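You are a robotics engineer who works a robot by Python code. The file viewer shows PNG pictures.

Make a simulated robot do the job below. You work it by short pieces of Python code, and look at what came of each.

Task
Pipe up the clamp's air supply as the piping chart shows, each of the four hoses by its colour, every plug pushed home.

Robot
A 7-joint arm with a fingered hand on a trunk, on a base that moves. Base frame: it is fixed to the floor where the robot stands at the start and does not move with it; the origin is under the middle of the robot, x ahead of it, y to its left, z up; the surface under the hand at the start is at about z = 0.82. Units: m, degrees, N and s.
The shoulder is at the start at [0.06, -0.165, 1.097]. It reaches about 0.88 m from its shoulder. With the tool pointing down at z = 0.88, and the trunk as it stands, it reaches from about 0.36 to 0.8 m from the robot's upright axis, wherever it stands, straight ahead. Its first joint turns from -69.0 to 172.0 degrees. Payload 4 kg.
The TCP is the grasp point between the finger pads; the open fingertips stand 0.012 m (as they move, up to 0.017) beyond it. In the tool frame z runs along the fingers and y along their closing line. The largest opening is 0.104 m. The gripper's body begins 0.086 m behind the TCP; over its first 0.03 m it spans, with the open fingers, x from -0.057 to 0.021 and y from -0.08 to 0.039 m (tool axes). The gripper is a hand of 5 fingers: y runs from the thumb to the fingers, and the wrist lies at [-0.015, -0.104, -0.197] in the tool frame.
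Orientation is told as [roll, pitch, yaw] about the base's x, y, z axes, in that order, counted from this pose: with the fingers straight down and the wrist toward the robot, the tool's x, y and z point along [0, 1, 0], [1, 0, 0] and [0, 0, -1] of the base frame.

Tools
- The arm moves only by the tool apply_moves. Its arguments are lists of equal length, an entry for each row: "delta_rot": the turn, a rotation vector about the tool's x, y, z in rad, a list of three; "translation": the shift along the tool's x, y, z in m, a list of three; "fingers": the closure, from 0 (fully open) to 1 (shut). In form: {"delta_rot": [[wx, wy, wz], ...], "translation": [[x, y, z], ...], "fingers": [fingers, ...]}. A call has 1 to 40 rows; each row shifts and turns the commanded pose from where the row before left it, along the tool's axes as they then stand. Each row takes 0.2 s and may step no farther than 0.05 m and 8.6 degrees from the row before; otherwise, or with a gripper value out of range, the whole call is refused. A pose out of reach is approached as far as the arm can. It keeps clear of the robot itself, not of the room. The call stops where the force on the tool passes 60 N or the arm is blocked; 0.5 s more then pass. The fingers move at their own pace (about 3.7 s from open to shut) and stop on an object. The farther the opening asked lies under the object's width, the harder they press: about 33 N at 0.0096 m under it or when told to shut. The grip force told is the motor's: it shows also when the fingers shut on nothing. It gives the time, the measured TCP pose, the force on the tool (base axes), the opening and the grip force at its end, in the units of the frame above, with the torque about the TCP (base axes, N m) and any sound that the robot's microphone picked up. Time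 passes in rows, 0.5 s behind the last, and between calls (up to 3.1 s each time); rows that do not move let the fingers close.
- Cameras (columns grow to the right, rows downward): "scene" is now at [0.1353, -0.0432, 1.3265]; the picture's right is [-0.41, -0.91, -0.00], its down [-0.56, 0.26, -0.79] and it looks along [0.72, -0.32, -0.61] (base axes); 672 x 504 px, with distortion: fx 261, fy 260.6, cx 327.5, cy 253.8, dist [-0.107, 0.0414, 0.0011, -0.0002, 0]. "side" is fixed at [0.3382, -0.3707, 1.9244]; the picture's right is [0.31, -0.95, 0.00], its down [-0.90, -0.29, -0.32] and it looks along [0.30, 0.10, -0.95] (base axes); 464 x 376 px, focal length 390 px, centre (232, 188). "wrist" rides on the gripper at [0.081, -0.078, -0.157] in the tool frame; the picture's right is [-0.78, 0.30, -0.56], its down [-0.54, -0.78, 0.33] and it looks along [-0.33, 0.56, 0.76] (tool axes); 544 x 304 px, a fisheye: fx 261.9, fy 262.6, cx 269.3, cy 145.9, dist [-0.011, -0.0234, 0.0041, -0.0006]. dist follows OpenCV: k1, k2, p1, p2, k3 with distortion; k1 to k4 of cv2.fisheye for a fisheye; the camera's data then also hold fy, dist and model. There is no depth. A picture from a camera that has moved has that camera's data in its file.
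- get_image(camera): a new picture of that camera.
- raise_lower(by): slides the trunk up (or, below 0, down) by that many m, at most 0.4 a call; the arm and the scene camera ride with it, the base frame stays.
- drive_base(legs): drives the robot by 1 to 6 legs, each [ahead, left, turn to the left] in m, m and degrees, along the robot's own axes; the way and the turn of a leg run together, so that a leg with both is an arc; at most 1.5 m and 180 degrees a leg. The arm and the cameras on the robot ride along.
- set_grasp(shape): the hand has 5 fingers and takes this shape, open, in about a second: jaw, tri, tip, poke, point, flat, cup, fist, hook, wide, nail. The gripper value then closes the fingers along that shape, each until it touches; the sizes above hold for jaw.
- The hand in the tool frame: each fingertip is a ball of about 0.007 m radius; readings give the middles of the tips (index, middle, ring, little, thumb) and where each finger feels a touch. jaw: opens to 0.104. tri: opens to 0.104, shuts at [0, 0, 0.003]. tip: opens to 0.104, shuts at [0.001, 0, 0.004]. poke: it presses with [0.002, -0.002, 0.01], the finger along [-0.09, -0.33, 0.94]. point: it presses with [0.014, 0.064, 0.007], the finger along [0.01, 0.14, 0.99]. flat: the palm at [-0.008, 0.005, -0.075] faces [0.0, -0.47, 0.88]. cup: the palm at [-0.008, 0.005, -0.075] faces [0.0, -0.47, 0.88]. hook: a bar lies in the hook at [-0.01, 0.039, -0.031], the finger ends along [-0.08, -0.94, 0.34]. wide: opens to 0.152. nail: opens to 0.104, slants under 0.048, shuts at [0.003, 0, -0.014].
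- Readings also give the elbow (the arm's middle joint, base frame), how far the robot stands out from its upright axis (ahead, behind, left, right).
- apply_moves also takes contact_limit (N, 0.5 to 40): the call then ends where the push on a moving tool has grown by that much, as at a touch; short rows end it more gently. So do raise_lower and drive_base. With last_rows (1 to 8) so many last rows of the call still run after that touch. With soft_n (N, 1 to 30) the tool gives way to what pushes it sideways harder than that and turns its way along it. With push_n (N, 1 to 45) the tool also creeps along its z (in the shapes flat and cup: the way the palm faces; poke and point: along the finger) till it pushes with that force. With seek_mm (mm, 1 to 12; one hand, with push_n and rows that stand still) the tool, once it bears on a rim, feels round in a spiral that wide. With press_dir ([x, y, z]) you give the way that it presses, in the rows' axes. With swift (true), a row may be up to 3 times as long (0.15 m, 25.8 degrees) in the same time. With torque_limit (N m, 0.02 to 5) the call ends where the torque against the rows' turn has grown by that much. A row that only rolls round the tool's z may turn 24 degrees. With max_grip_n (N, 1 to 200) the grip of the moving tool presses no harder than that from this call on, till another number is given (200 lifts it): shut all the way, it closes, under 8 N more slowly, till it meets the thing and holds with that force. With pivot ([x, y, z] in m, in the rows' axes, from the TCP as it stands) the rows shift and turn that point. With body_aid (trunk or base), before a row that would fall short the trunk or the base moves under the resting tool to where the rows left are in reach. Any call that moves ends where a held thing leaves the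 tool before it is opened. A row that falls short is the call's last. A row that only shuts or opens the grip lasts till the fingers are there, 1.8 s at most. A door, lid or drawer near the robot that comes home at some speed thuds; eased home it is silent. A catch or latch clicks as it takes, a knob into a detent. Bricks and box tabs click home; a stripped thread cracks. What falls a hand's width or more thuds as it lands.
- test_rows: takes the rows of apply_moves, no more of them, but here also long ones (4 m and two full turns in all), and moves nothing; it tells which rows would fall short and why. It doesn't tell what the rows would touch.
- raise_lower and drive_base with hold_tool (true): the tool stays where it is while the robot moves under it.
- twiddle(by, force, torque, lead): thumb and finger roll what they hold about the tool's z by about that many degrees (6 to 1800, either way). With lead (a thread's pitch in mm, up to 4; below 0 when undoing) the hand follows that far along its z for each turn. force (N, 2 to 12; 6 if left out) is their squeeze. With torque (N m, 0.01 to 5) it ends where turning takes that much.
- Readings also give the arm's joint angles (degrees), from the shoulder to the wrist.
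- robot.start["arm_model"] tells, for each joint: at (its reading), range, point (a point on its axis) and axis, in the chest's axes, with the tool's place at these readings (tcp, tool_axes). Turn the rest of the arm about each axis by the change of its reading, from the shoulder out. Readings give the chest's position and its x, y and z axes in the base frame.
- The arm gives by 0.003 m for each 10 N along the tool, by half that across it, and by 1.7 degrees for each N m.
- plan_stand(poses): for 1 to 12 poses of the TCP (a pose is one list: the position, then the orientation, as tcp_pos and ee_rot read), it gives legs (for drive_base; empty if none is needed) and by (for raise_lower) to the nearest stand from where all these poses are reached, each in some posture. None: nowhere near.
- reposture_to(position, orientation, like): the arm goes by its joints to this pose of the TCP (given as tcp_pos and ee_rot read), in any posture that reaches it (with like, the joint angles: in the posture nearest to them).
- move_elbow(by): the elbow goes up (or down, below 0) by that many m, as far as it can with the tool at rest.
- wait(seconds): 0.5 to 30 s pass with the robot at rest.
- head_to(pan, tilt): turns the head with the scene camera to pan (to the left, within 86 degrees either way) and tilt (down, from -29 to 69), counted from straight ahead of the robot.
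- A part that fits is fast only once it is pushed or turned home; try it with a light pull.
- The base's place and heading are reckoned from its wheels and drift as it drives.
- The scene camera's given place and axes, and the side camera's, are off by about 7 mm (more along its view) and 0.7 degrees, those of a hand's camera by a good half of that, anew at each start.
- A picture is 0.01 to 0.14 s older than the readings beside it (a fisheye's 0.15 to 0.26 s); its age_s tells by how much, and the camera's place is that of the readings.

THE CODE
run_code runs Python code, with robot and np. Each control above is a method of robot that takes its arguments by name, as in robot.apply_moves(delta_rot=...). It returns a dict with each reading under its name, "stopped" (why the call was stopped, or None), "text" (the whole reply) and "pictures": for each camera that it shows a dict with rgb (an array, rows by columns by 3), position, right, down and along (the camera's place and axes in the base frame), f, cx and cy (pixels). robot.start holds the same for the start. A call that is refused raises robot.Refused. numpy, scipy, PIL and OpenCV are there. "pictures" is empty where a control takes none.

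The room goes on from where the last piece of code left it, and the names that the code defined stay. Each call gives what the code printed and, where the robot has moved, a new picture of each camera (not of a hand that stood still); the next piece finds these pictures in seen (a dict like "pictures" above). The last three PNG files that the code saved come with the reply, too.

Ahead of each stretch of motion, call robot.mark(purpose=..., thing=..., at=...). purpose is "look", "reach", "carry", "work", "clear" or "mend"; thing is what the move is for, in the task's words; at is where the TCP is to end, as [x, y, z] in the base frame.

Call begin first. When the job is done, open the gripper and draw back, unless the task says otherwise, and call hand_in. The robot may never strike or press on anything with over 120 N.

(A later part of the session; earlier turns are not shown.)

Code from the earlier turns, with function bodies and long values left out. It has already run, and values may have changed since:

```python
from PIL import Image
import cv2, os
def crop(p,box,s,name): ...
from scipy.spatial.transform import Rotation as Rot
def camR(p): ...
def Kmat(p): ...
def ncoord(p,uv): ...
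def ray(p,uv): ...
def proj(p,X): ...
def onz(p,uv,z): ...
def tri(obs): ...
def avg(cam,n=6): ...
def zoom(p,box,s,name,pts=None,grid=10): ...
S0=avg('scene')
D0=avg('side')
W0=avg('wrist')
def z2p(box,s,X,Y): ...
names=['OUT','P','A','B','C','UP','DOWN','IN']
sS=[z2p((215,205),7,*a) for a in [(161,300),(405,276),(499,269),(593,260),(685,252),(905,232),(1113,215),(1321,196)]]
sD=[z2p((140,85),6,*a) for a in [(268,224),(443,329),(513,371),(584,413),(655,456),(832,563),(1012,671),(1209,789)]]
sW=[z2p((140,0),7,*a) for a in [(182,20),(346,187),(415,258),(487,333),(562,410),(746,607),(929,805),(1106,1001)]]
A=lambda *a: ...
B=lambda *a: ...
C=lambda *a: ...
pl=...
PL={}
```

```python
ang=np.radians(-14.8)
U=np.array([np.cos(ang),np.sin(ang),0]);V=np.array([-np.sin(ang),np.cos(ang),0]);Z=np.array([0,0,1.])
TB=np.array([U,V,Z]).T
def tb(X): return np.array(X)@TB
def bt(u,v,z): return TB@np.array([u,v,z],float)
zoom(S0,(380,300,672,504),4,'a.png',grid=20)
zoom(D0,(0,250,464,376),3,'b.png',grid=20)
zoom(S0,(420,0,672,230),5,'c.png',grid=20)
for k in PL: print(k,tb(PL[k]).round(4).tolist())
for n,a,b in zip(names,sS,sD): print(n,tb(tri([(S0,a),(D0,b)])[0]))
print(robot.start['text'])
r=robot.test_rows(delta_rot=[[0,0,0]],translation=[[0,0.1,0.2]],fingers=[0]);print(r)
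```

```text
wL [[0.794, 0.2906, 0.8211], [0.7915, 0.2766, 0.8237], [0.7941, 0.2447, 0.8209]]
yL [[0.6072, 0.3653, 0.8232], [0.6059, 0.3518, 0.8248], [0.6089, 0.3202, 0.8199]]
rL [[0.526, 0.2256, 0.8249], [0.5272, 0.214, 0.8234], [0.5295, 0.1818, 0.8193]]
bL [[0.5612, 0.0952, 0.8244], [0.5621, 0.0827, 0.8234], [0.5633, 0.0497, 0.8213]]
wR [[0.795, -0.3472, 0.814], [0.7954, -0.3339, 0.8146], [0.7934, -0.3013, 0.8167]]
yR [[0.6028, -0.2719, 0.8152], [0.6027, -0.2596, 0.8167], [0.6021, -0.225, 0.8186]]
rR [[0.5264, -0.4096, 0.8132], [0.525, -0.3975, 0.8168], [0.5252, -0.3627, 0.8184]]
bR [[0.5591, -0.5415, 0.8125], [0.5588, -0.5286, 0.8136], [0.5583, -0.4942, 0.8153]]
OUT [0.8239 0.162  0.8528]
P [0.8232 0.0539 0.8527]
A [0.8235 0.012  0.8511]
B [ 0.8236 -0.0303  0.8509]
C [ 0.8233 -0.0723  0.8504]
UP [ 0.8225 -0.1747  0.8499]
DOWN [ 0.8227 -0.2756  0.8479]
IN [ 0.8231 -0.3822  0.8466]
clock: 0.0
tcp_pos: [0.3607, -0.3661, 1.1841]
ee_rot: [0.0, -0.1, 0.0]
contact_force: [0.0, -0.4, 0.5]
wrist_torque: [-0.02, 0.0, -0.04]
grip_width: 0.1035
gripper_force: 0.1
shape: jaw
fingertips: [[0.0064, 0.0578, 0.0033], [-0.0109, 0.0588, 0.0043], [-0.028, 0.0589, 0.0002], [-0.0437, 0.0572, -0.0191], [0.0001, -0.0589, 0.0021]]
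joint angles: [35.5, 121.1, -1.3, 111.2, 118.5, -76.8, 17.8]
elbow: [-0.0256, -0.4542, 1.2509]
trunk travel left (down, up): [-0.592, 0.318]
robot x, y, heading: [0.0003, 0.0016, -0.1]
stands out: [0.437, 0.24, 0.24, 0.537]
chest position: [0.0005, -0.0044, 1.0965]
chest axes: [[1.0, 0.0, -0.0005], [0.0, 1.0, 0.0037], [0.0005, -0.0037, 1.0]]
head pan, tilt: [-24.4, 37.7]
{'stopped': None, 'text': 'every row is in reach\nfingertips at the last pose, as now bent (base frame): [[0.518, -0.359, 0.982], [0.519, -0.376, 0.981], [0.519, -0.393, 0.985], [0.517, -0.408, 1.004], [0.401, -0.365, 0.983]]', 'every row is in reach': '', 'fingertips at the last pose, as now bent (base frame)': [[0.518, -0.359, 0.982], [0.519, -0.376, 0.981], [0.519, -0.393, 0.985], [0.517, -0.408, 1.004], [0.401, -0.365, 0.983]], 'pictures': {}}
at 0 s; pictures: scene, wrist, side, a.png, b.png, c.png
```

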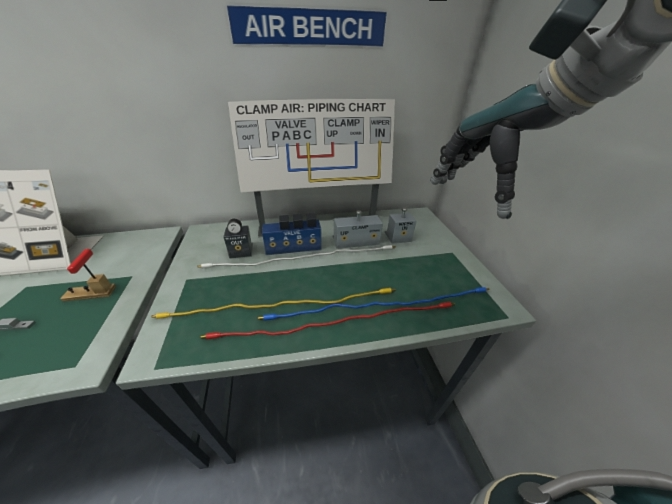

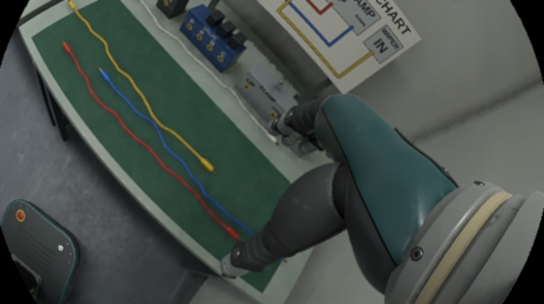

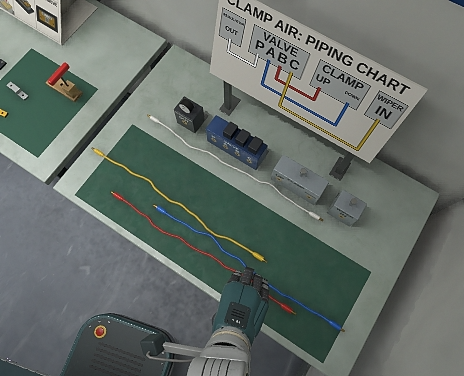

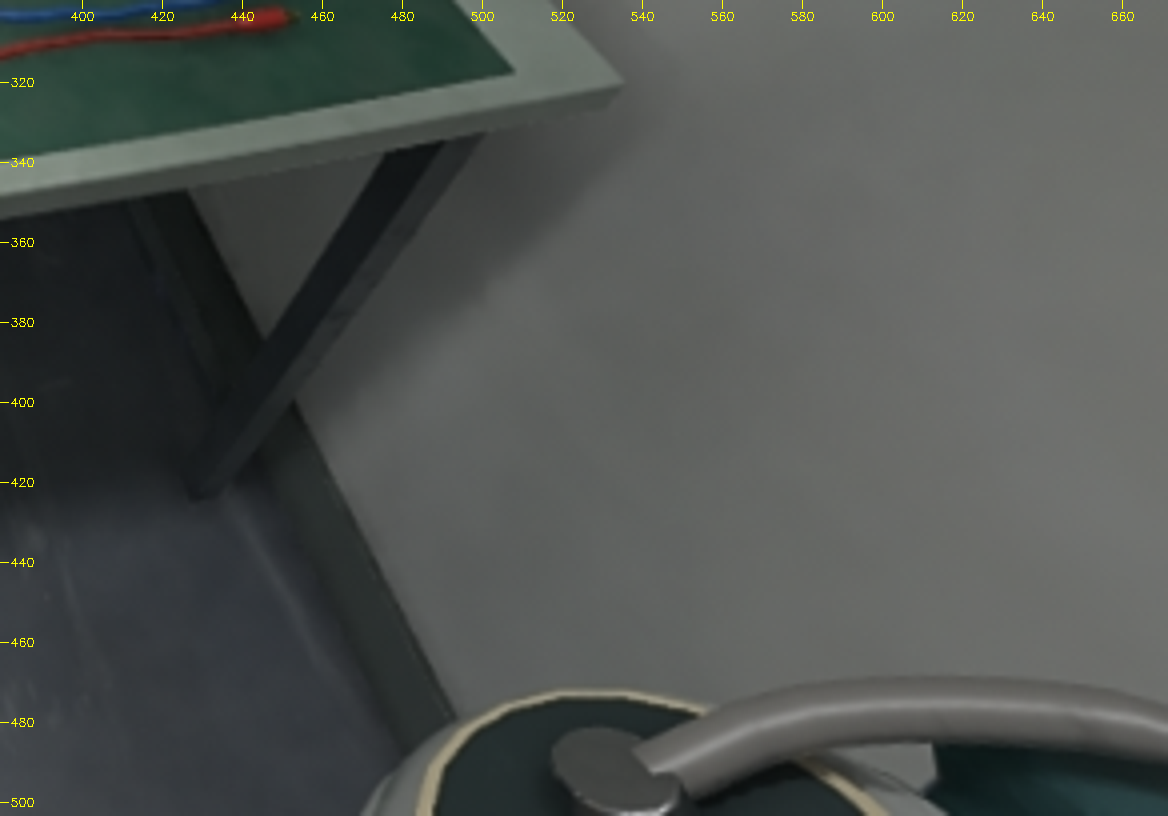

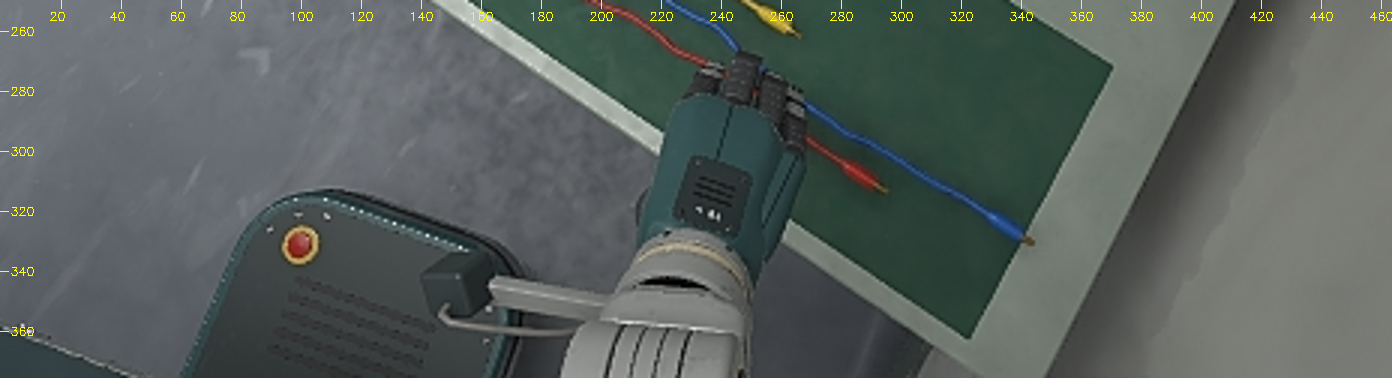

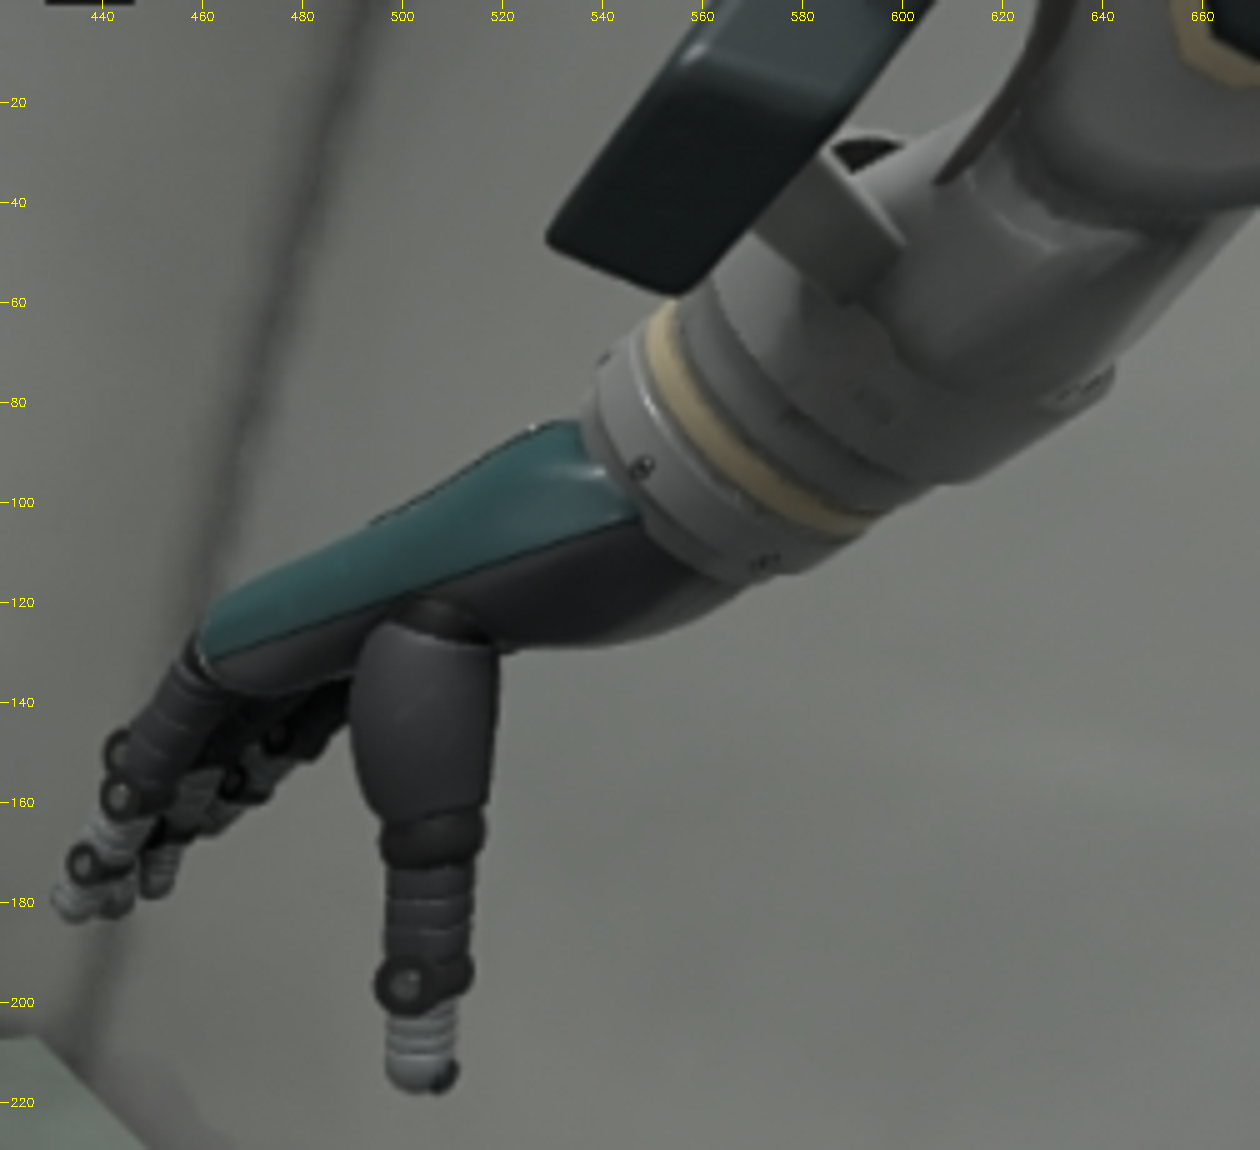

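```python
for uv in [(380+405/4,300+755/4),(380+270/4,300+485/4),(380+130/4,300+200/4)]: print('wall',tb(onz(S0,uv,0)))
print('leg',tb(onz(S0,(430,424),0)),tb(onz(S0,(232,463),0)))
AM=robot.start['arm_model']
q0=np.array(AM['at']);JP=np.array(AM['point']);JA=np.array(AM['axis']);JA/=np.linalg.norm(JA,axis=1)[:,None];JR=np.array(AM['range'])
T0R=np.array(AM['tool_axes']).T;T0p=np.array(AM['tcp'])
def fk(q):
    R=np.eye(3);t=np.zeros(3);pts=[];axs=[]
    for i in range(7):
        pts.append(R@JP[i]+t);axs.append(R@JA[i])
        Ri=Rot.from_rotvec(JA[i]*np.radians(q[i]-q0[i])).as_matrix()
        t=R@(JP[i]-Ri@JP[i])+t;R=R@Ri
    return R@T0p+t,R@T0R,np.array(pts),np.array(axs)
def ik(p,R,q,it=100):
    q=np.array(q,float)
    for k in range(it):
        x,Rx,pts,axs=fk(q)
        e=np.r_[p-x,0.3*Rot.from_matrix(R@Rx.T).as_rotvec()]
        if np.linalg.norm(e)<2e-4:break
        J=np.r_[np.cross(axs,x-pts).T,0.3*axs.T]
        dq=J.T@np.linalg.solve(J@J.T+1e-4*np.eye(6),e)
        dq*=min(1,0.3/np.abs(dq).max())
        q=np.clip(q+np.degrees(dq),JR[:,0],JR[:,1])
    return q,np.linalg.norm(e)
RD=np.array([[0,1,0],[1,0,0],[0,0,-1.]]).T
def rz(a): return Rot.from_euler('z',a,degrees=True).as_matrix()
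def rax(ax,a): return Rot.from_rotvec(np.array(ax,float)/np.linalg.norm(ax)*np.radians(a)).as_matrix()
def e2R(e): return Rot.from_euler('xyz',e,degrees=True).as_matrix()@RD
def R2e(R): return Rot.from_matrix(R@RD.T).as_euler('xyz',degrees=True)
def handR(side,head,tilt,roll=0):
    # plug heading 'head' (deg, from U, ccw); side +1: tip toward tool +x, -1: toward -x ; roll>0: wrist leans to thumb side
    d=rz(head)@U; x=side*d; z=-Z; y=np.cross(z,x)
    R=np.array([x,y,z]).T@rax([1,0,0],-roll)@rax([0,1,0],side*tilt)
    return R
print(tb(handR(1,90,30).T), tb(handR(-1,0,40).T), tb(handR(1,90,30,20).T))
PV=dict(zip(names,[.162,.054,.012,-.030,-.072,-.175,-.276,-.382]))
poses={}
for k in PL:
    s=1 if k[1]=='L' else -1
    c=(PL[k][1]*0.4+PL[k][2]*0.6);c[2]=0.828
    poses[k]=(c,handR(s,90*s,30 if s>0 else 40))
for n,s in zip(names,[1,-1,1,1,1,-1,-1,-1]):
    poses[n]=(bt(0.80,PV[n],0.858),handR(s,0,30 if s>0 else 40))
ps=[list(p)+list(R2e(R)) for k,(p,R) in poses.items() if k in ['wL','yL','rL','wR','rR','bR','OUT','P','A','C','UP','IN']]
print(robot.plan_stand(poses=ps)['text'])
```

```text
wall [ 0.2296 -0.6348  0.    ]
wall [ 0.4751 -0.6274  0.    ]
wall [ 0.8619 -0.6164  0.    ]
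leg [ 0.4804 -0.5411  0.    ] [0.4811 0.3468 0.    ]
[[ 0.     0.866  0.5  ]
 [ 1.    -0.     0.   ]
 [ 0.     0.5   -0.866]] [[-0.766   0.     -0.6428]
 [ 0.      1.      0.    ]
 [ 0.6428  0.     -0.766 ]] [[-0.171   0.866   0.4698]
 [ 0.9397 -0.      0.342 ]
 [ 0.2962  0.5    -0.8138]]
legs: [[0.225, -0.075, 0.0], [0.0, 0.0, 15.0]]
by: 0.1
at 0 s; pictures: scene, wrist, side
```

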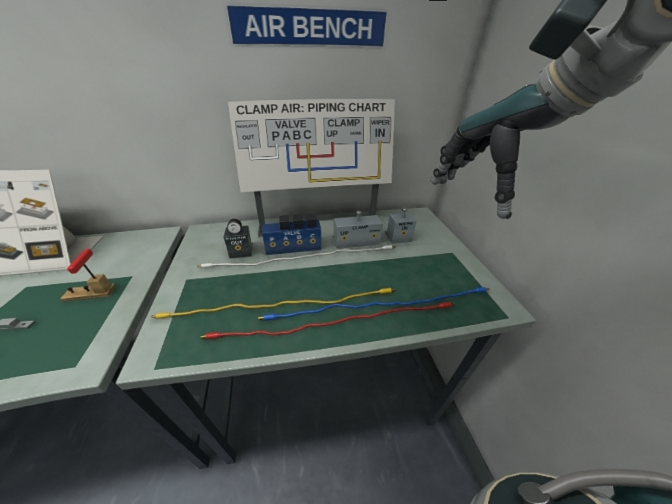

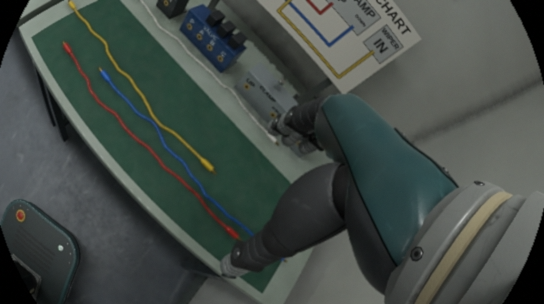

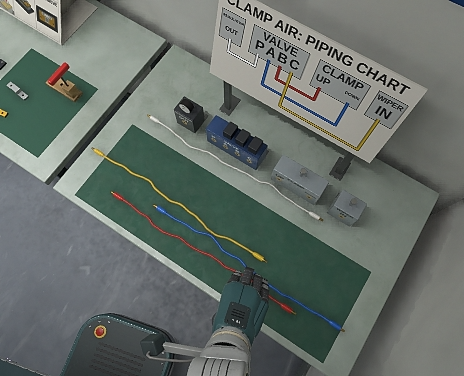

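```python
from scipy.optimize import least_squares
import time
def ikm(p,R,stand,q,ret=False):
    u,v,h,zc=stand; C=rz(h); c=bt(u,v,zc)
    pl_=C.T@(p-c);Rl=C.T@R
    q=np.array(q,float);mid=JR.mean(1);half=(JR[:,1]-JR[:,0])/2
    for k in range(60):
        x,Rx,pts,axs=fk(q)
        e=np.r_[pl_-x,0.3*Rot.from_matrix(Rl@Rx.T).as_rotvec()]
        J=np.r_[np.cross(axs,x-pts).T,0.3*axs.T]
        Ji=J.T@np.linalg.inv(J@J.T+1e-4*np.eye(6))
        m=half-np.abs(q-mid)
        g=-np.sign(q-mid)*np.exp(-m/20)*(0.5 if k<50 else 0)
        dq=Ji@e+(np.eye(7)-Ji@J)@g
        dq*=min(1,0.3/max(1e-9,np.abs(dq).max()))
        q=np.clip(q+np.degrees(dq),JR[:,0],JR[:,1])
    return q,np.linalg.norm(e),(half-np.abs(q-mid)).min(),tb(C@pts[3]+c)
def evalstand(st,verbose=True,poses=poses):
    w=1e9
    for k,(p,R) in poses.items():
        q,e,m,el=ikm(p,R,st,[35,50,0,80,60,-30,0])
        if verbose:print(k,q.round(0),round(e,4),round(m),el.round(2))
        w=min(w,m-1000*e)
    return w
t=time.time()
for st in [(0.17,0.06,-14.8,1.12),(0.16,0.04,0,1.15)]:
    print(st,evalstand(st),time.time()-t)
```

```text
wL [ 65.   9. -76.  78.  36. -55.  83.] 0.0 32 [ 0.54 -0.14  0.98]
yL [ 56.   2. -82. 103.  18. -79. 105.] 0.0 25 [ 0.51 -0.09  0.93]
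rL [ 37.  22. -73. 134.   8. -88.  95.] 0.0 10 [ 0.43 -0.21  0.87]
bL [ 30.  48. -57. 139.  23. -69.  86.] 0.0 5 [ 0.36 -0.34  0.92]
wR [ 47.  50. -50.  92.  14. -79.  21.] 0.0 36 [ 0.41 -0.35  0.97]
yR [  22.   58.  -42.  133.    5. -102.   34.] 0.0 11 [ 0.31 -0.38  0.95]
rR [-27.  37.  25. 137.   7. -79.  -6.] 0.0 7 [ 0.13 -0.31  0.87]
bR [-20.  40.  37. 115.  22. -67. -23.] 0.0 29 [ 0.16 -0.33  0.88]
OUT [  53.  -20.  -46.   58.  -22. -115.  134.] 0.0018 0 [0.49 0.03 0.94]
P [ 59.  37. -65.  97.  63. -45. -50.] 0.0 47 [ 0.48 -0.29  0.99]
A [  37.  -13.  -23.   84.  -45. -108.  106.] 0.0 7 [ 0.44 -0.02  0.87]
B [  35.  -10.  -19.   88.  -45. -107.  102.] 0.0 8 [ 0.44 -0.03  0.86]
C [  33.   -8.  -15.   92.  -43. -105.   98.] 0.0 10 [ 0.43 -0.05  0.85]
UP [ 44.  56. -40.  89.  94. -53. -91.] 0.0 55 [ 0.38 -0.37  0.99]
DOWN [  40.   57.  -30.   76.  103.  -62. -108.] 0.0 53 [ 0.37 -0.38  0.99]
IN [  46.   56.  -26.   55.  106.  -75. -125.] 0.0 40 [ 0.38 -0.38  1.  ]
(0.17, 0.06, -14.8, 1.12) -1.778643692780423 0.18239092826843262
wL [ 55.  22. -64.  83.  29. -57.  84.] 0.0 45 [ 0.55 -0.14  0.97]
yL [ 47.  13. -72. 105.  10. -80. 104.] 0.0 35 [ 0.51 -0.09  0.93]
rL [ 19.  27. -57. 134.  -1. -86.  90.] 0.0 10 [ 0.4  -0.21  0.86]
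bL [  6.  54. -38. 141.  14. -66.  89.] 0.0 3 [ 0.36 -0.35  0.95]
wR [ 26.  63. -34.  96.  14. -77.  29.] 0.0 38 [ 0.42 -0.37  1.01]
yR [ -13.   58.  -10.  135.   -2. -100.   35.] 0.0 9 [ 0.31 -0.38  0.97]
rR [-32.  14.  43. 137.   4. -72. -19.] 0.0 7 [ 0.13 -0.23  0.87]
bR [-22.  21.  58. 115.  20. -67. -39.] 0.0 29 [ 0.19 -0.26  0.86]
OUT [  44.  -16.  -21.   64.  -46. -110.  125.] 0.0 5 [0.46 0.06 0.93]
P [ 46.  51. -54. 102.  58. -42. -45.] 0.0 42 [ 0.49 -0.3   1.01]
A [  31.   -9.   -7.   89.  -52. -104.  104.] 0.0 11 [0.43 0.   0.87]
B [  29.   -7.   -3.   93.  -51. -102.  100.] 0.0 13 [ 0.42 -0.01  0.86]
C [  27.   -4.    1.   97.  -48. -100.   96.] 0.0 15 [ 0.42 -0.03  0.86]
UP [ 10.  63.  -8.  94.  93. -50. -92.] 0.0 50 [ 0.38 -0.38  1.  ]
DOWN [   4.   62.    7.   81.  101.  -61. -109.] 0.0 54 [ 0.36 -0.38  1.  ]
IN [  11.   62.   12.   61.  104.  -74. -125.] 0.0 41 [ 0.38 -0.38  1.  ]
(0.16, 0.04, 0, 1.15) 3.381341626305148 0.35582423210144043
at 0 s; pictures: none, as the robot has not moved
```

```python
def mkposes(rollL=-20,tL=30,tR=40,rollR=0):
    poses={}
    for k in PL:
        s=1 if k[1]=='L' else -1
        c=(PL[k][1]*0.4+PL[k][2]*0.6);c[2]=0.828
        poses[k]=(c,handR(s,90*s,tL if s>0 else tR))
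    for n,s in zip(names,[1,-1,1,1,1,-1,-1,-1]):
        poses[n]=(bt(0.80,PV[n],0.858),handR(s,0,tL if s>0 else tR,rollL if s>0 else rollR))
    return poses
res=[]
pp=mkposes(-15)
for u in [0.13,0.16,0.19]:
  for v in [0.02,0.08,0.14]:
    for h in [-30,-14.8,0]:
      for zc in [1.15,1.2,1.25,1.3]:
        res.append((evalstand((u,v,h,zc),False,pp),u,v,h,zc))
res.sort(reverse=True)
for r in res[:12]:print(r)
evalstand(res[0][1:],True,pp);print()
evalstand((0.19,0.09,-14.8,1.22),True,pp)
```

```text
(np.float64(18.265092849612316), 0.19, 0.08, 0, 1.3)
(np.float64(15.443649200968045), 0.16, 0.08, 0, 1.25)
(np.float64(15.141094964256101), 0.13, 0.02, 0, 1.25)
(np.float64(14.397112023135238), 0.16, 0.02, 0, 1.25)
(np.float64(14.139220849670734), 0.16, 0.02, 0, 1.3)
(np.float64(13.799394248889596), 0.13, 0.02, 0, 1.3)
(np.float64(13.638777810003699), 0.19, 0.02, 0, 1.3)
(np.float64(13.164183263351832), 0.13, 0.02, 0, 1.2)
(np.float64(12.916369506576022), 0.19, 0.02, 0, 1.25)
(np.float64(12.91073226061541), 0.19, 0.08, 0, 1.25)
(np.float64(12.423701091896508), 0.13, 0.08, 0, 1.2)
(np.float64(12.286926585967759), 0.16, 0.08, -14.8, 1.25)
wL [ 36.  21. -58.  76.  15. -42.  81.] 0.0 44 [ 0.51 -0.11  1.05]
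yL [ 22.  14. -65.  96. -10. -62.  98.] 0.0 37 [ 0.43 -0.09  0.99]
rL [ -4.  31. -53. 120. -17. -57.  93.] 0.0 24 [ 0.32 -0.22  1.  ]
bL [-21.  45. -27. 122.  -1. -39.  81.] 0.0 22 [ 0.28 -0.3   1.06]
wR [  7.  50. -21.  81.  -3. -59.  31.] 0.0 56 [ 0.4  -0.3   1.08]
yR [-29.  37.  -3. 117. -23. -72.  32.] 0.0 27 [ 0.23 -0.29  1.05]
rR [-40.  10.  36. 114.  -4. -41. -10.] 0.0 26 [ 0.11 -0.18  1.03]
bR [-27.  18.  52.  93.  22. -37. -41.] 0.0 39 [ 0.19 -0.21  1.01]
OUT [ 27.  -5. -25.  74. -27. -96. 139.] 0.0 18 [0.44 0.02 1.01]
P [ 27.  49. -50.  92.  56. -26. -58.] 0.0 52 [ 0.46 -0.27  1.1 ]
A [ 16.   6. -11.  90. -23. -92. 125.] 0.0 23 [ 0.41 -0.07  0.98]
B [ 13.  10.  -8.  93. -20. -91. 122.] 0.0 24 [ 0.4  -0.09  0.98]
C [ 11.  13.  -4.  94. -16. -89. 120.] 0.0 26 [ 0.39 -0.12  0.98]
UP [  -1.   50.   -2.   80.   97.  -47. -118.] 0.0 54 [ 0.37 -0.31  1.08]
DOWN [   2.   48.   10.   64.   99.  -62. -133.] 0.0 39 [ 0.38 -0.3   1.08]
IN [  19.   52.   12.   31.   97.  -77. -153.] 0.0 19 [ 0.44 -0.3   1.11]

wL [ 51.  12. -72.  77.  26. -48.  80.] 0.0 35 [ 0.51 -0.12  1.01]
yL [ 34.   6. -76. 101.   1. -71.  94.] 0.0 29 [ 0.44 -0.09  0.94]
rL [ 10.  27. -63. 128.  -5. -70.  82.] 0.0 16 [ 0.31 -0.21  0.92]
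bL [  4.  48. -45. 131.  13. -53.  75.] 0.0 13 [ 0.28 -0.31  0.98]
wR [ 30.  45. -39.  85.   3. -67.  20.] 0.0 48 [ 0.39 -0.3   1.02]
yR [ -8.  45. -20. 124. -13. -83.  24.] 0.0 20 [ 0.23 -0.31  0.97]
rR [-32.  26.  25. 124.   1. -58. -10.] 0.0 20 [ 0.1  -0.23  0.96]
bR [-23.  34.  34. 102.  19. -49. -27.] 0.0 42 [ 0.16 -0.27  0.96]
OUT [  38.  -10.  -42.   72.  -17. -104.  140.] 0.0 11 [0.47 0.   0.97]
P [ 46.  39. -62.  94.  61. -37. -59.] 0.0 50 [ 0.45 -0.27  1.04]
A [  28.    1.  -26.   90.  -19. -102.  122.] 0.0 13 [ 0.42 -0.07  0.93]
B [  26.    5.  -23.   93.  -17. -100.  119.] 0.0 15 [ 0.42 -0.1   0.92]
C [ 25.   9. -20.  95. -14. -99. 116.] 0.0 16 [ 0.41 -0.12  0.92]
UP [  29.   52.  -32.   82.   96.  -50. -106.] 0.0 62 [ 0.37 -0.33  1.04]
DOWN [  28.   51.  -20.   68.  101.  -62. -122.] 0.0 50 [ 0.37 -0.33  1.04]
IN [  40.   49.  -17.   40.  101.  -77. -141.] 0.0 31 [ 0.41 -0.33  1.06]
at 0 s; pictures: none, as the robot has not moved
```

```python
robot.mark(purpose='reach',thing='white hose',at=[0.56,-0.356,1.184])
r=robot.drive_base(legs=[[0.2,0.01,0]]);print(r['text'])
VIEWS={'0':dict(scene=S0,side=D0,wrist=W0,r=robot.start)}
def snap(name,r,cams=('scene','side','wrist'),n=3):
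    d={c:avg(c,n) for c in cams};d['r']=r;VIEWS[name]=d;return d
snap('1',r)
if not r['stopped']:
    r=robot.raise_lower(by=0.18,hold_tool=True);print(r['text'])
    r=robot.set_grasp(shape='tip');print(r['text'])
    snap('2',r)
```

```text
clock: 2.2
tcp_pos: [0.5565, -0.357, 1.1827]
ee_rot: [0.0, 0.0, 0.0]
contact_force: [-0.4, 0.5, -0.2]
wrist_torque: [-0.04, 0.01, 0.0]
grip_width: 0.1035
gripper_force: 0.0
shape: jaw
fingertips: [[0.0064, 0.0578, 0.0033], [-0.0109, 0.0588, 0.0043], [-0.028, 0.0589, 0.0002], [-0.0437, 0.0572, -0.0191], [0.0001, -0.0589, 0.0021]]
joint angles: [35.5, 121.1, -1.3, 111.2, 118.5, -76.8, 17.8]
elbow: [0.1697, -0.4477, 1.2537]
trunk travel left (down, up): [-0.592, 0.318]
robot x, y, heading: [0.1971, 0.0093, -0.2]
stands out: [0.437, 0.24, 0.24, 0.537]
chest position: [0.1967, 0.0044, 1.0974]
chest axes: [[1.0, -0.0003, -0.0007], [0.0003, 1.0, 0.0037], [0.0007, -0.0037, 1.0]]
head pan, tilt: [-24.4, 37.7]
clock: 5.3
tcp_pos: [0.5565, -0.3588, 1.1819]
ee_rot: [0.1, 0.0, 0.0]
contact_force: [0.0, 0.6, -0.4]
wrist_torque: [-0.03, 0.0, 0.01]
grip_width: 0.1035
gripper_force: 0.0
shape: jaw
fingertips: [[0.0064, 0.0578, 0.0033], [-0.0109, 0.0588, 0.0043], [-0.028, 0.0589, 0.0002], [-0.0437, 0.0572, -0.0191], [0.0001, -0.0589, 0.0021]]
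joint angles: [51.0, 119.6, -41.1, 131.7, 97.8, -53.4, 24.7]
elbow: [0.1451, -0.4591, 1.3873]
trunk travel left (down, up): [-0.772, 0.138]
robot x, y, heading: [0.1974, 0.0094, -0.2]
stands out: [0.436, 0.24, 0.24, 0.547]
chest position: [0.1957, 0.0037, 1.2765]
chest axes: [[1.0, -0.0003, -0.0003], [0.0003, 1.0, 0.0037], [0.0003, -0.0037, 1.0]]
head pan, tilt: [-24.4, 37.7]
clock: 6.2
tcp_pos: [0.5572, -0.3567, 1.183]
ee_rot: [0.0, -0.1, 0.0]
contact_force: [0.4, 0.6, 0.0]
wrist_torque: [0.0, 0.03, 0.01]
grip_width: 0.0977
gripper_force: 0.1
shape: tip
fingertips: [[0.0003, 0.0577, 0.0015], [-0.0094, -0.0029, -0.0427], [-0.0257, -0.0089, -0.0511], [-0.0366, -0.0086, -0.0562], [0.0001, -0.0589, 0.0021]]
joint angles: [51.0, 119.6, -41.0, 131.7, 97.9, -53.5, 24.7]
elbow: [0.1451, -0.4591, 1.3873]
trunk travel left (down, up): [-0.772, 0.138]
robot x, y, heading: [0.1974, 0.0094, -0.2]
stands out: [0.427, 0.24, 0.24, 0.547]
chest position: [0.1957, 0.0036, 1.2764]
chest axes: [[1.0, -0.0003, -0.0003], [0.0003, 1.0, 0.0038], [0.0003, -0.0038, 1.0]]
head pan, tilt: [-24.4, 37.7]
at 9 s; pictures: scene, wrist, side
```

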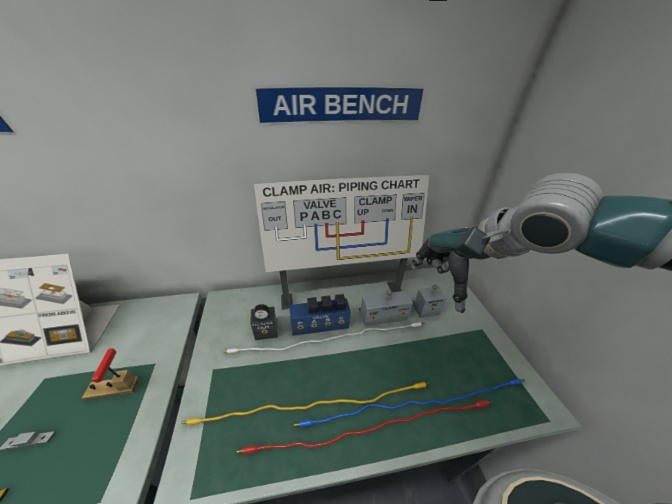

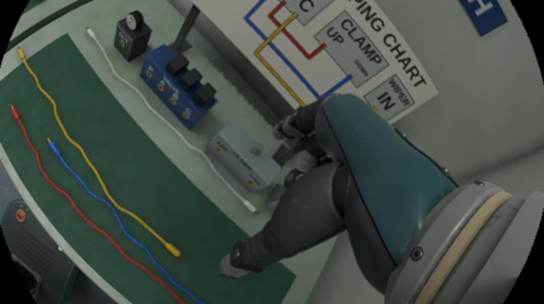

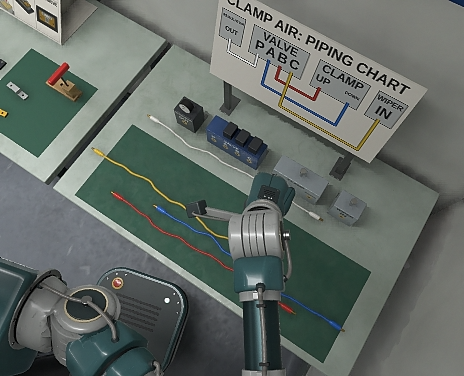

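```python
v=VIEWS['2']
zoom(v['scene'],(400,210,520,320),10,'a.png')
zoom(v['wrist'],(0,0,400,304),4,'b.png',grid=20)
zoom(VIEWS['1']['scene'],(100,200,600,504),3,'c.png',grid=20)
```

```text
at 9 s; pictures: a.png, b.png, c.png
```

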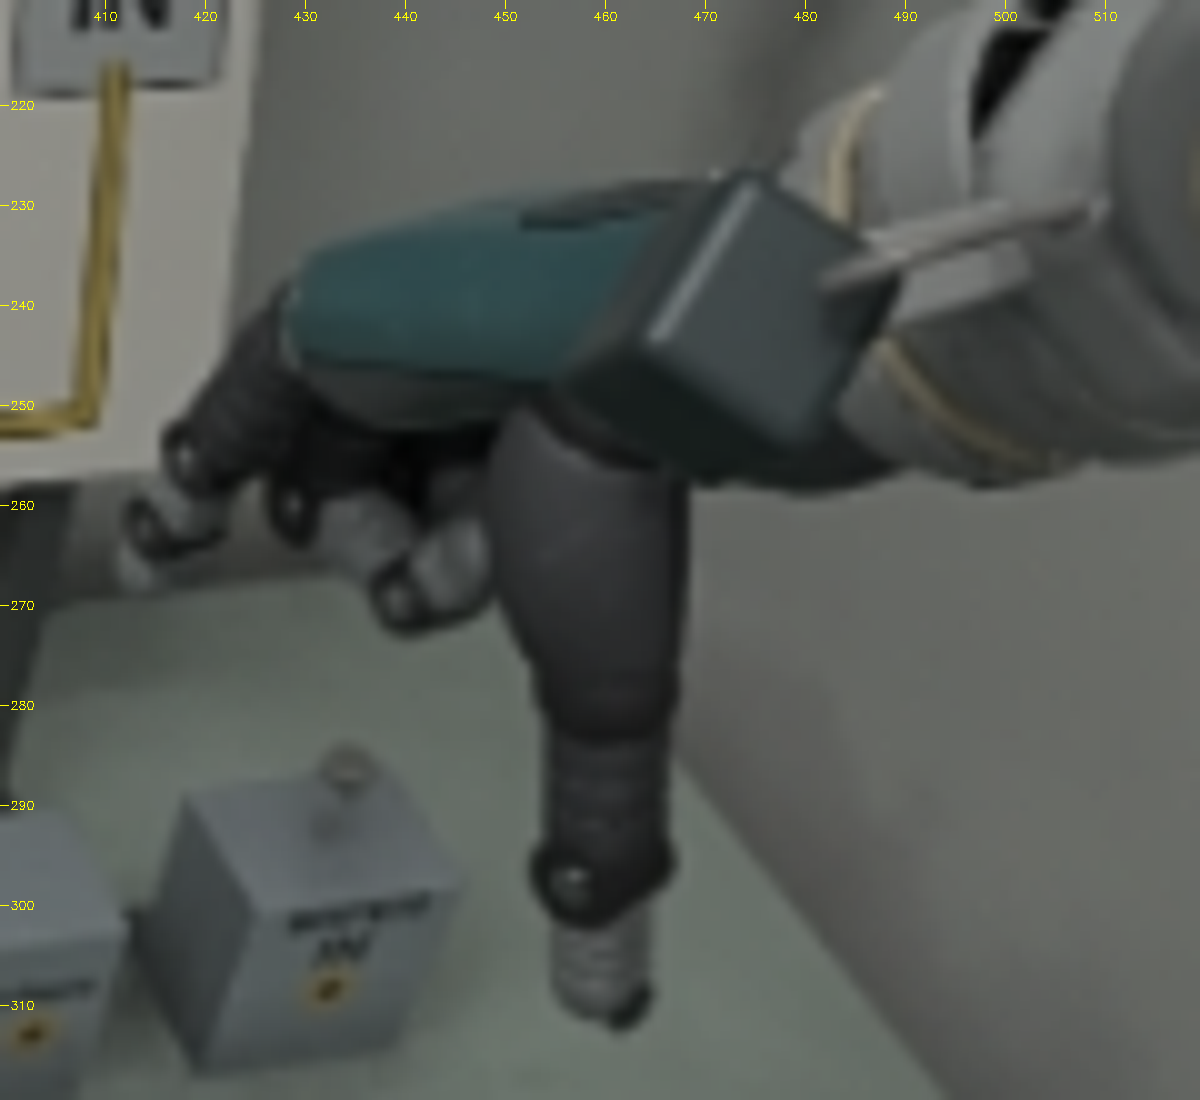

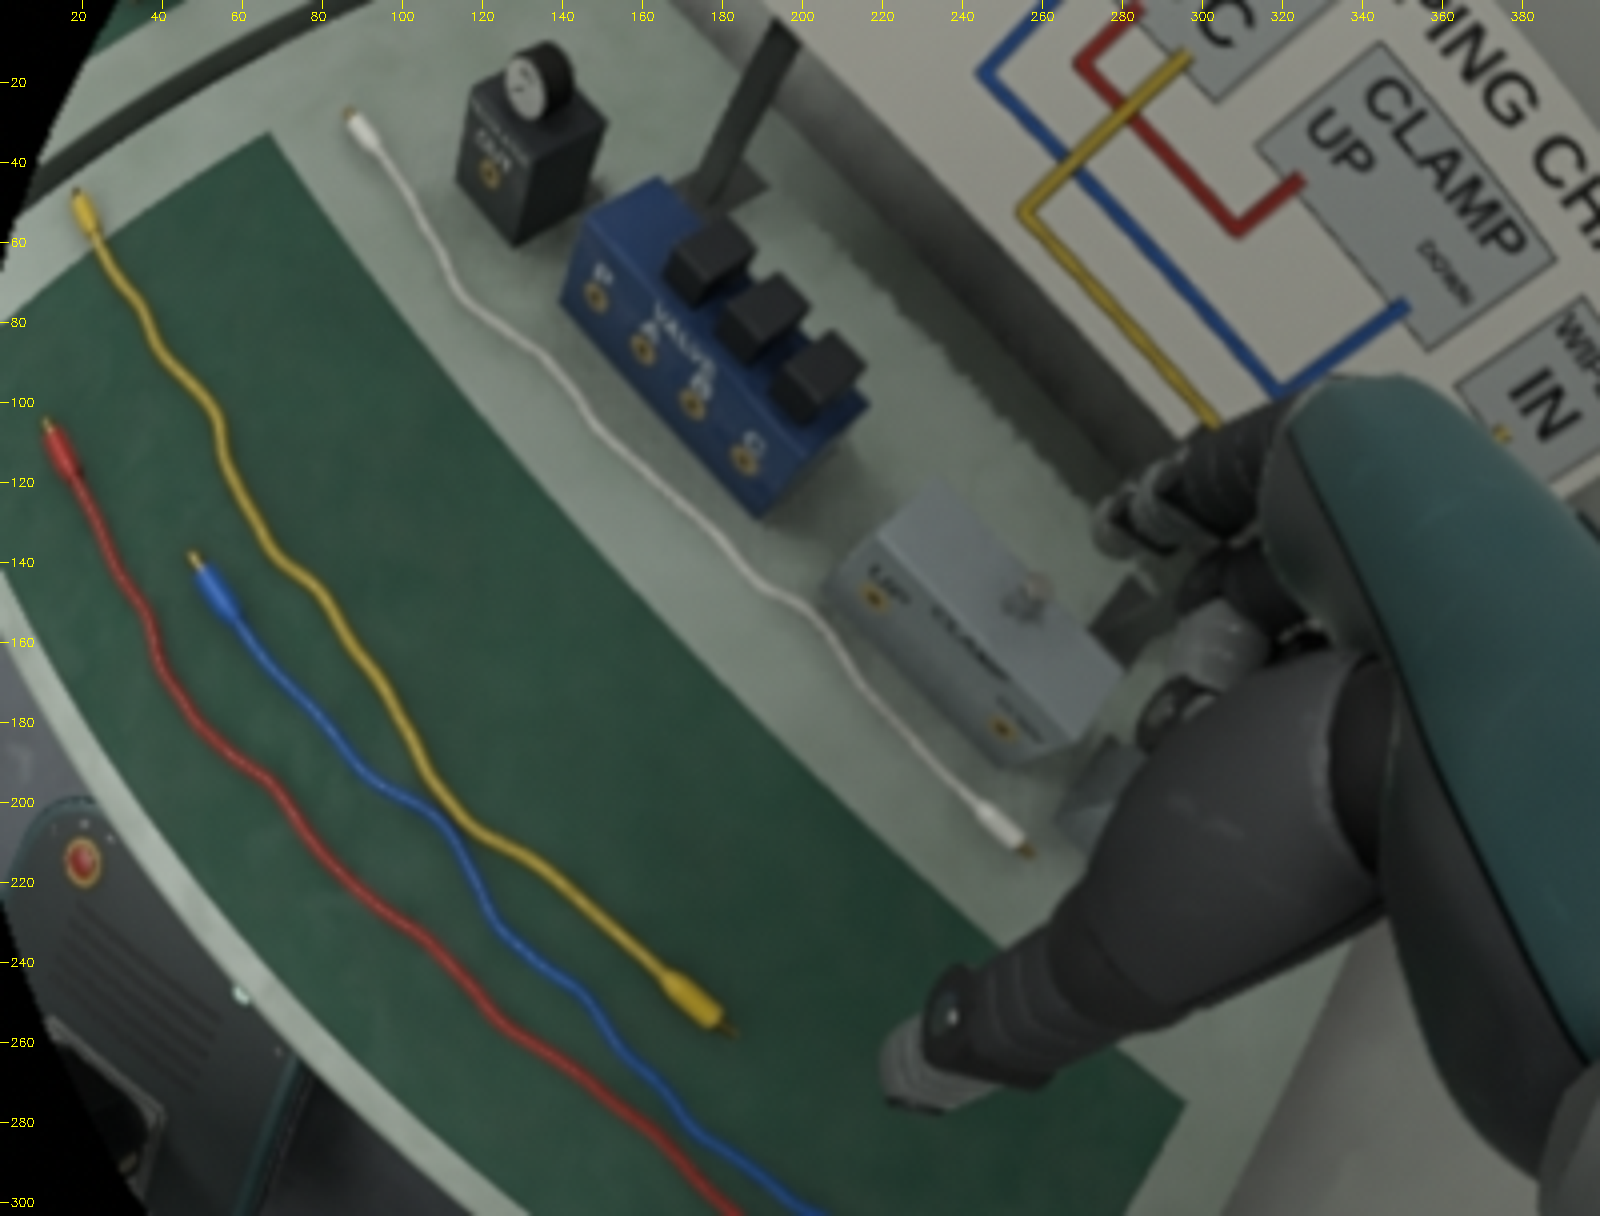

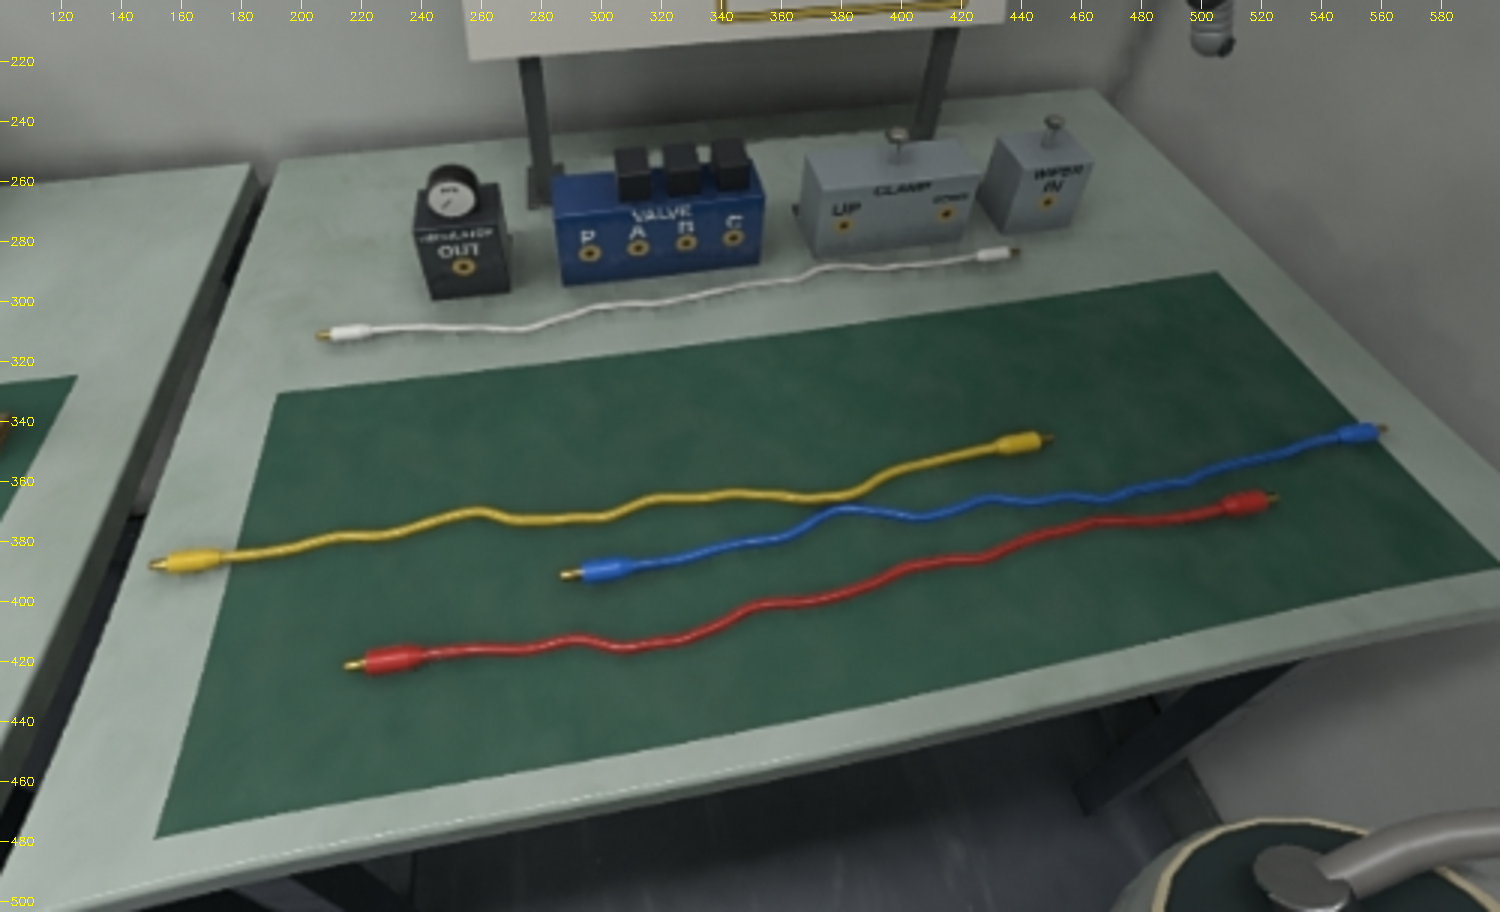

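```python
for k,v in VIEWS.items():
    r=v['r'];R=e2R(r['ee_rot']);w=v['wrist']
    C=np.array(r['chest axes']).T;x,Rx,_,_=fk(np.array(r['joint angles']))
    print(k,w['position'],R.T@(w['position']-np.array(r['tcp_pos'])),(R.T@camR(w)).T.round(4).tolist(),C@x+r['chest position']-np.array(r['tcp_pos']),v['scene']['position'])
PORT={n:tri([(S0,a),(D0,b)])[0]+[0,0,0.003] for n,a,b in zip(names,sS,sD)}
from scipy import ndimage as ndi
def findport(p,X,search=0.012):
    uv=proj(p,X)[0];H,W=p['rgb'].shape[:2]
    c=(X-p['position'])@camR(p)
    if c[2]<0.02 or not(8<uv[0]<W-8 and 8<uv[1]<H-8):return None
    th=np.linspace(0,2*np.pi,24,endpoint=False)
    ring=lambda r:proj(p,X+r*(np.outer(np.cos(th),V)+np.outer(np.sin(th),Z)))
    im=p['rgb'].astype(float);y=(im[...,0]*0.7+im[...,1]*0.3)-im[...,2];g=im[...,0]
    a=np.r_[ring(0.0055),ring(0.007)];b=ring(0.0125);c0=np.r_[ring(0.0008),ring(0.002)]
    s=p['f']*search/np.linalg.norm(c)
    def sc(d):
        f=lambda I,P:ndi.map_coordinates(I,[P[None,:,1]+d[:,None,1],P[None,:,0]+d[:,None,0]],order=1,mode='nearest').mean(1)
        return f(y,a)-f(y,b)+0.7*(f(g,a)-f(g,c0))
    best=np.zeros(2)
    for rng,st in [(s,0.5),(0.5,0.1)]:
        gx=np.arange(-rng,rng+1e-6,st);d=best+np.array(np.meshgrid(gx,gx)).reshape(2,-1).T;S=sc(d);best=d[S.argmax()]
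    return uv+best,S.max()
OBS=[]
def addports(key,cams=('scene','wrist'),only=None,thr=25,search=0.012,show=True):
    global OBS
    tiles=[]
    for c in cams:
        p=VIEWS[key][c]
        for n in (only or names):
            f=findport(corr(p,c),PORT[n],search)
            if f is None:continue
            ok=f[1]>thr
            OBS=[o for o in OBS if o[:3]!=(key,c,n)]
            if ok:OBS.append((key,c,n,f[0]))
            x,y=f[0].round().astype(int);t=zoom(p,(x-14,y-14,x+14,y+14),6,None,[f[0]],0)
            cv2.putText(t,f'{key}{c[:2]} {n} {f[1]:.0f}',(2,12),0,0.45,(0,255,0) if ok else (255,0,0),1);tiles.append(t)
    return tiles
def sheet(tiles,name,w=8):
    while len(tiles)%w:tiles.append(np.zeros_like(tiles[0]))
    Image.fromarray(np.vstack([np.hstack(tiles[i:i+w]) for i in range(0,len(tiles),w)])).save(name)
CAL={c:np.zeros(6) for c in ['scene','side','wrist']}
def corr(p,c,cal=None):
    e=(cal or CAL)[c];R=camR(p);R=Rot.from_matrix(R).as_matrix();q=dict(p);q['position']=np.array(p['position'])+R@e[:3]
    R2=R@Rot.from_rotvec(e[3:]).as_matrix();q['right'],q['down'],q['along']=R2.T;return q
t=[]
for k in '012':t+=addports(k)
t+=addports('0',['side'],thr=10)
sheet(t,'a.png')
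```

```text
0 [ 0.2823 -0.2846  1.3401] [ 0.0815 -0.0781 -0.1561] [[-0.7762, 0.2985, -0.5555], [-0.5355, -0.777, 0.3309], [-0.3328, 0.5543, 0.7629]] [-0.0006  0.0037  0.001 ] [ 0.1353 -0.0432  1.3265]
1 [ 0.4791 -0.2763  1.3411] [ 0.0807 -0.0774 -0.1584] [[-0.7769, 0.2976, -0.5549], [-0.5345, -0.7776, 0.3312], [-0.333, 0.554, 0.7631]] [-0.0003  0.0032  0.0032] [ 0.3314 -0.0343  1.3265]
2 [ 0.4786 -0.2766  1.3407] [ 0.0801 -0.0783 -0.1578] [[-0.7769, 0.2981, -0.5547], [-0.5345, -0.7779, 0.3306], [-0.3329, 0.5534, 0.7636]] [-0.0024  0.0022  0.0021] [ 0.3313 -0.035   1.5056]
at 9 s; pictures: a.png
```

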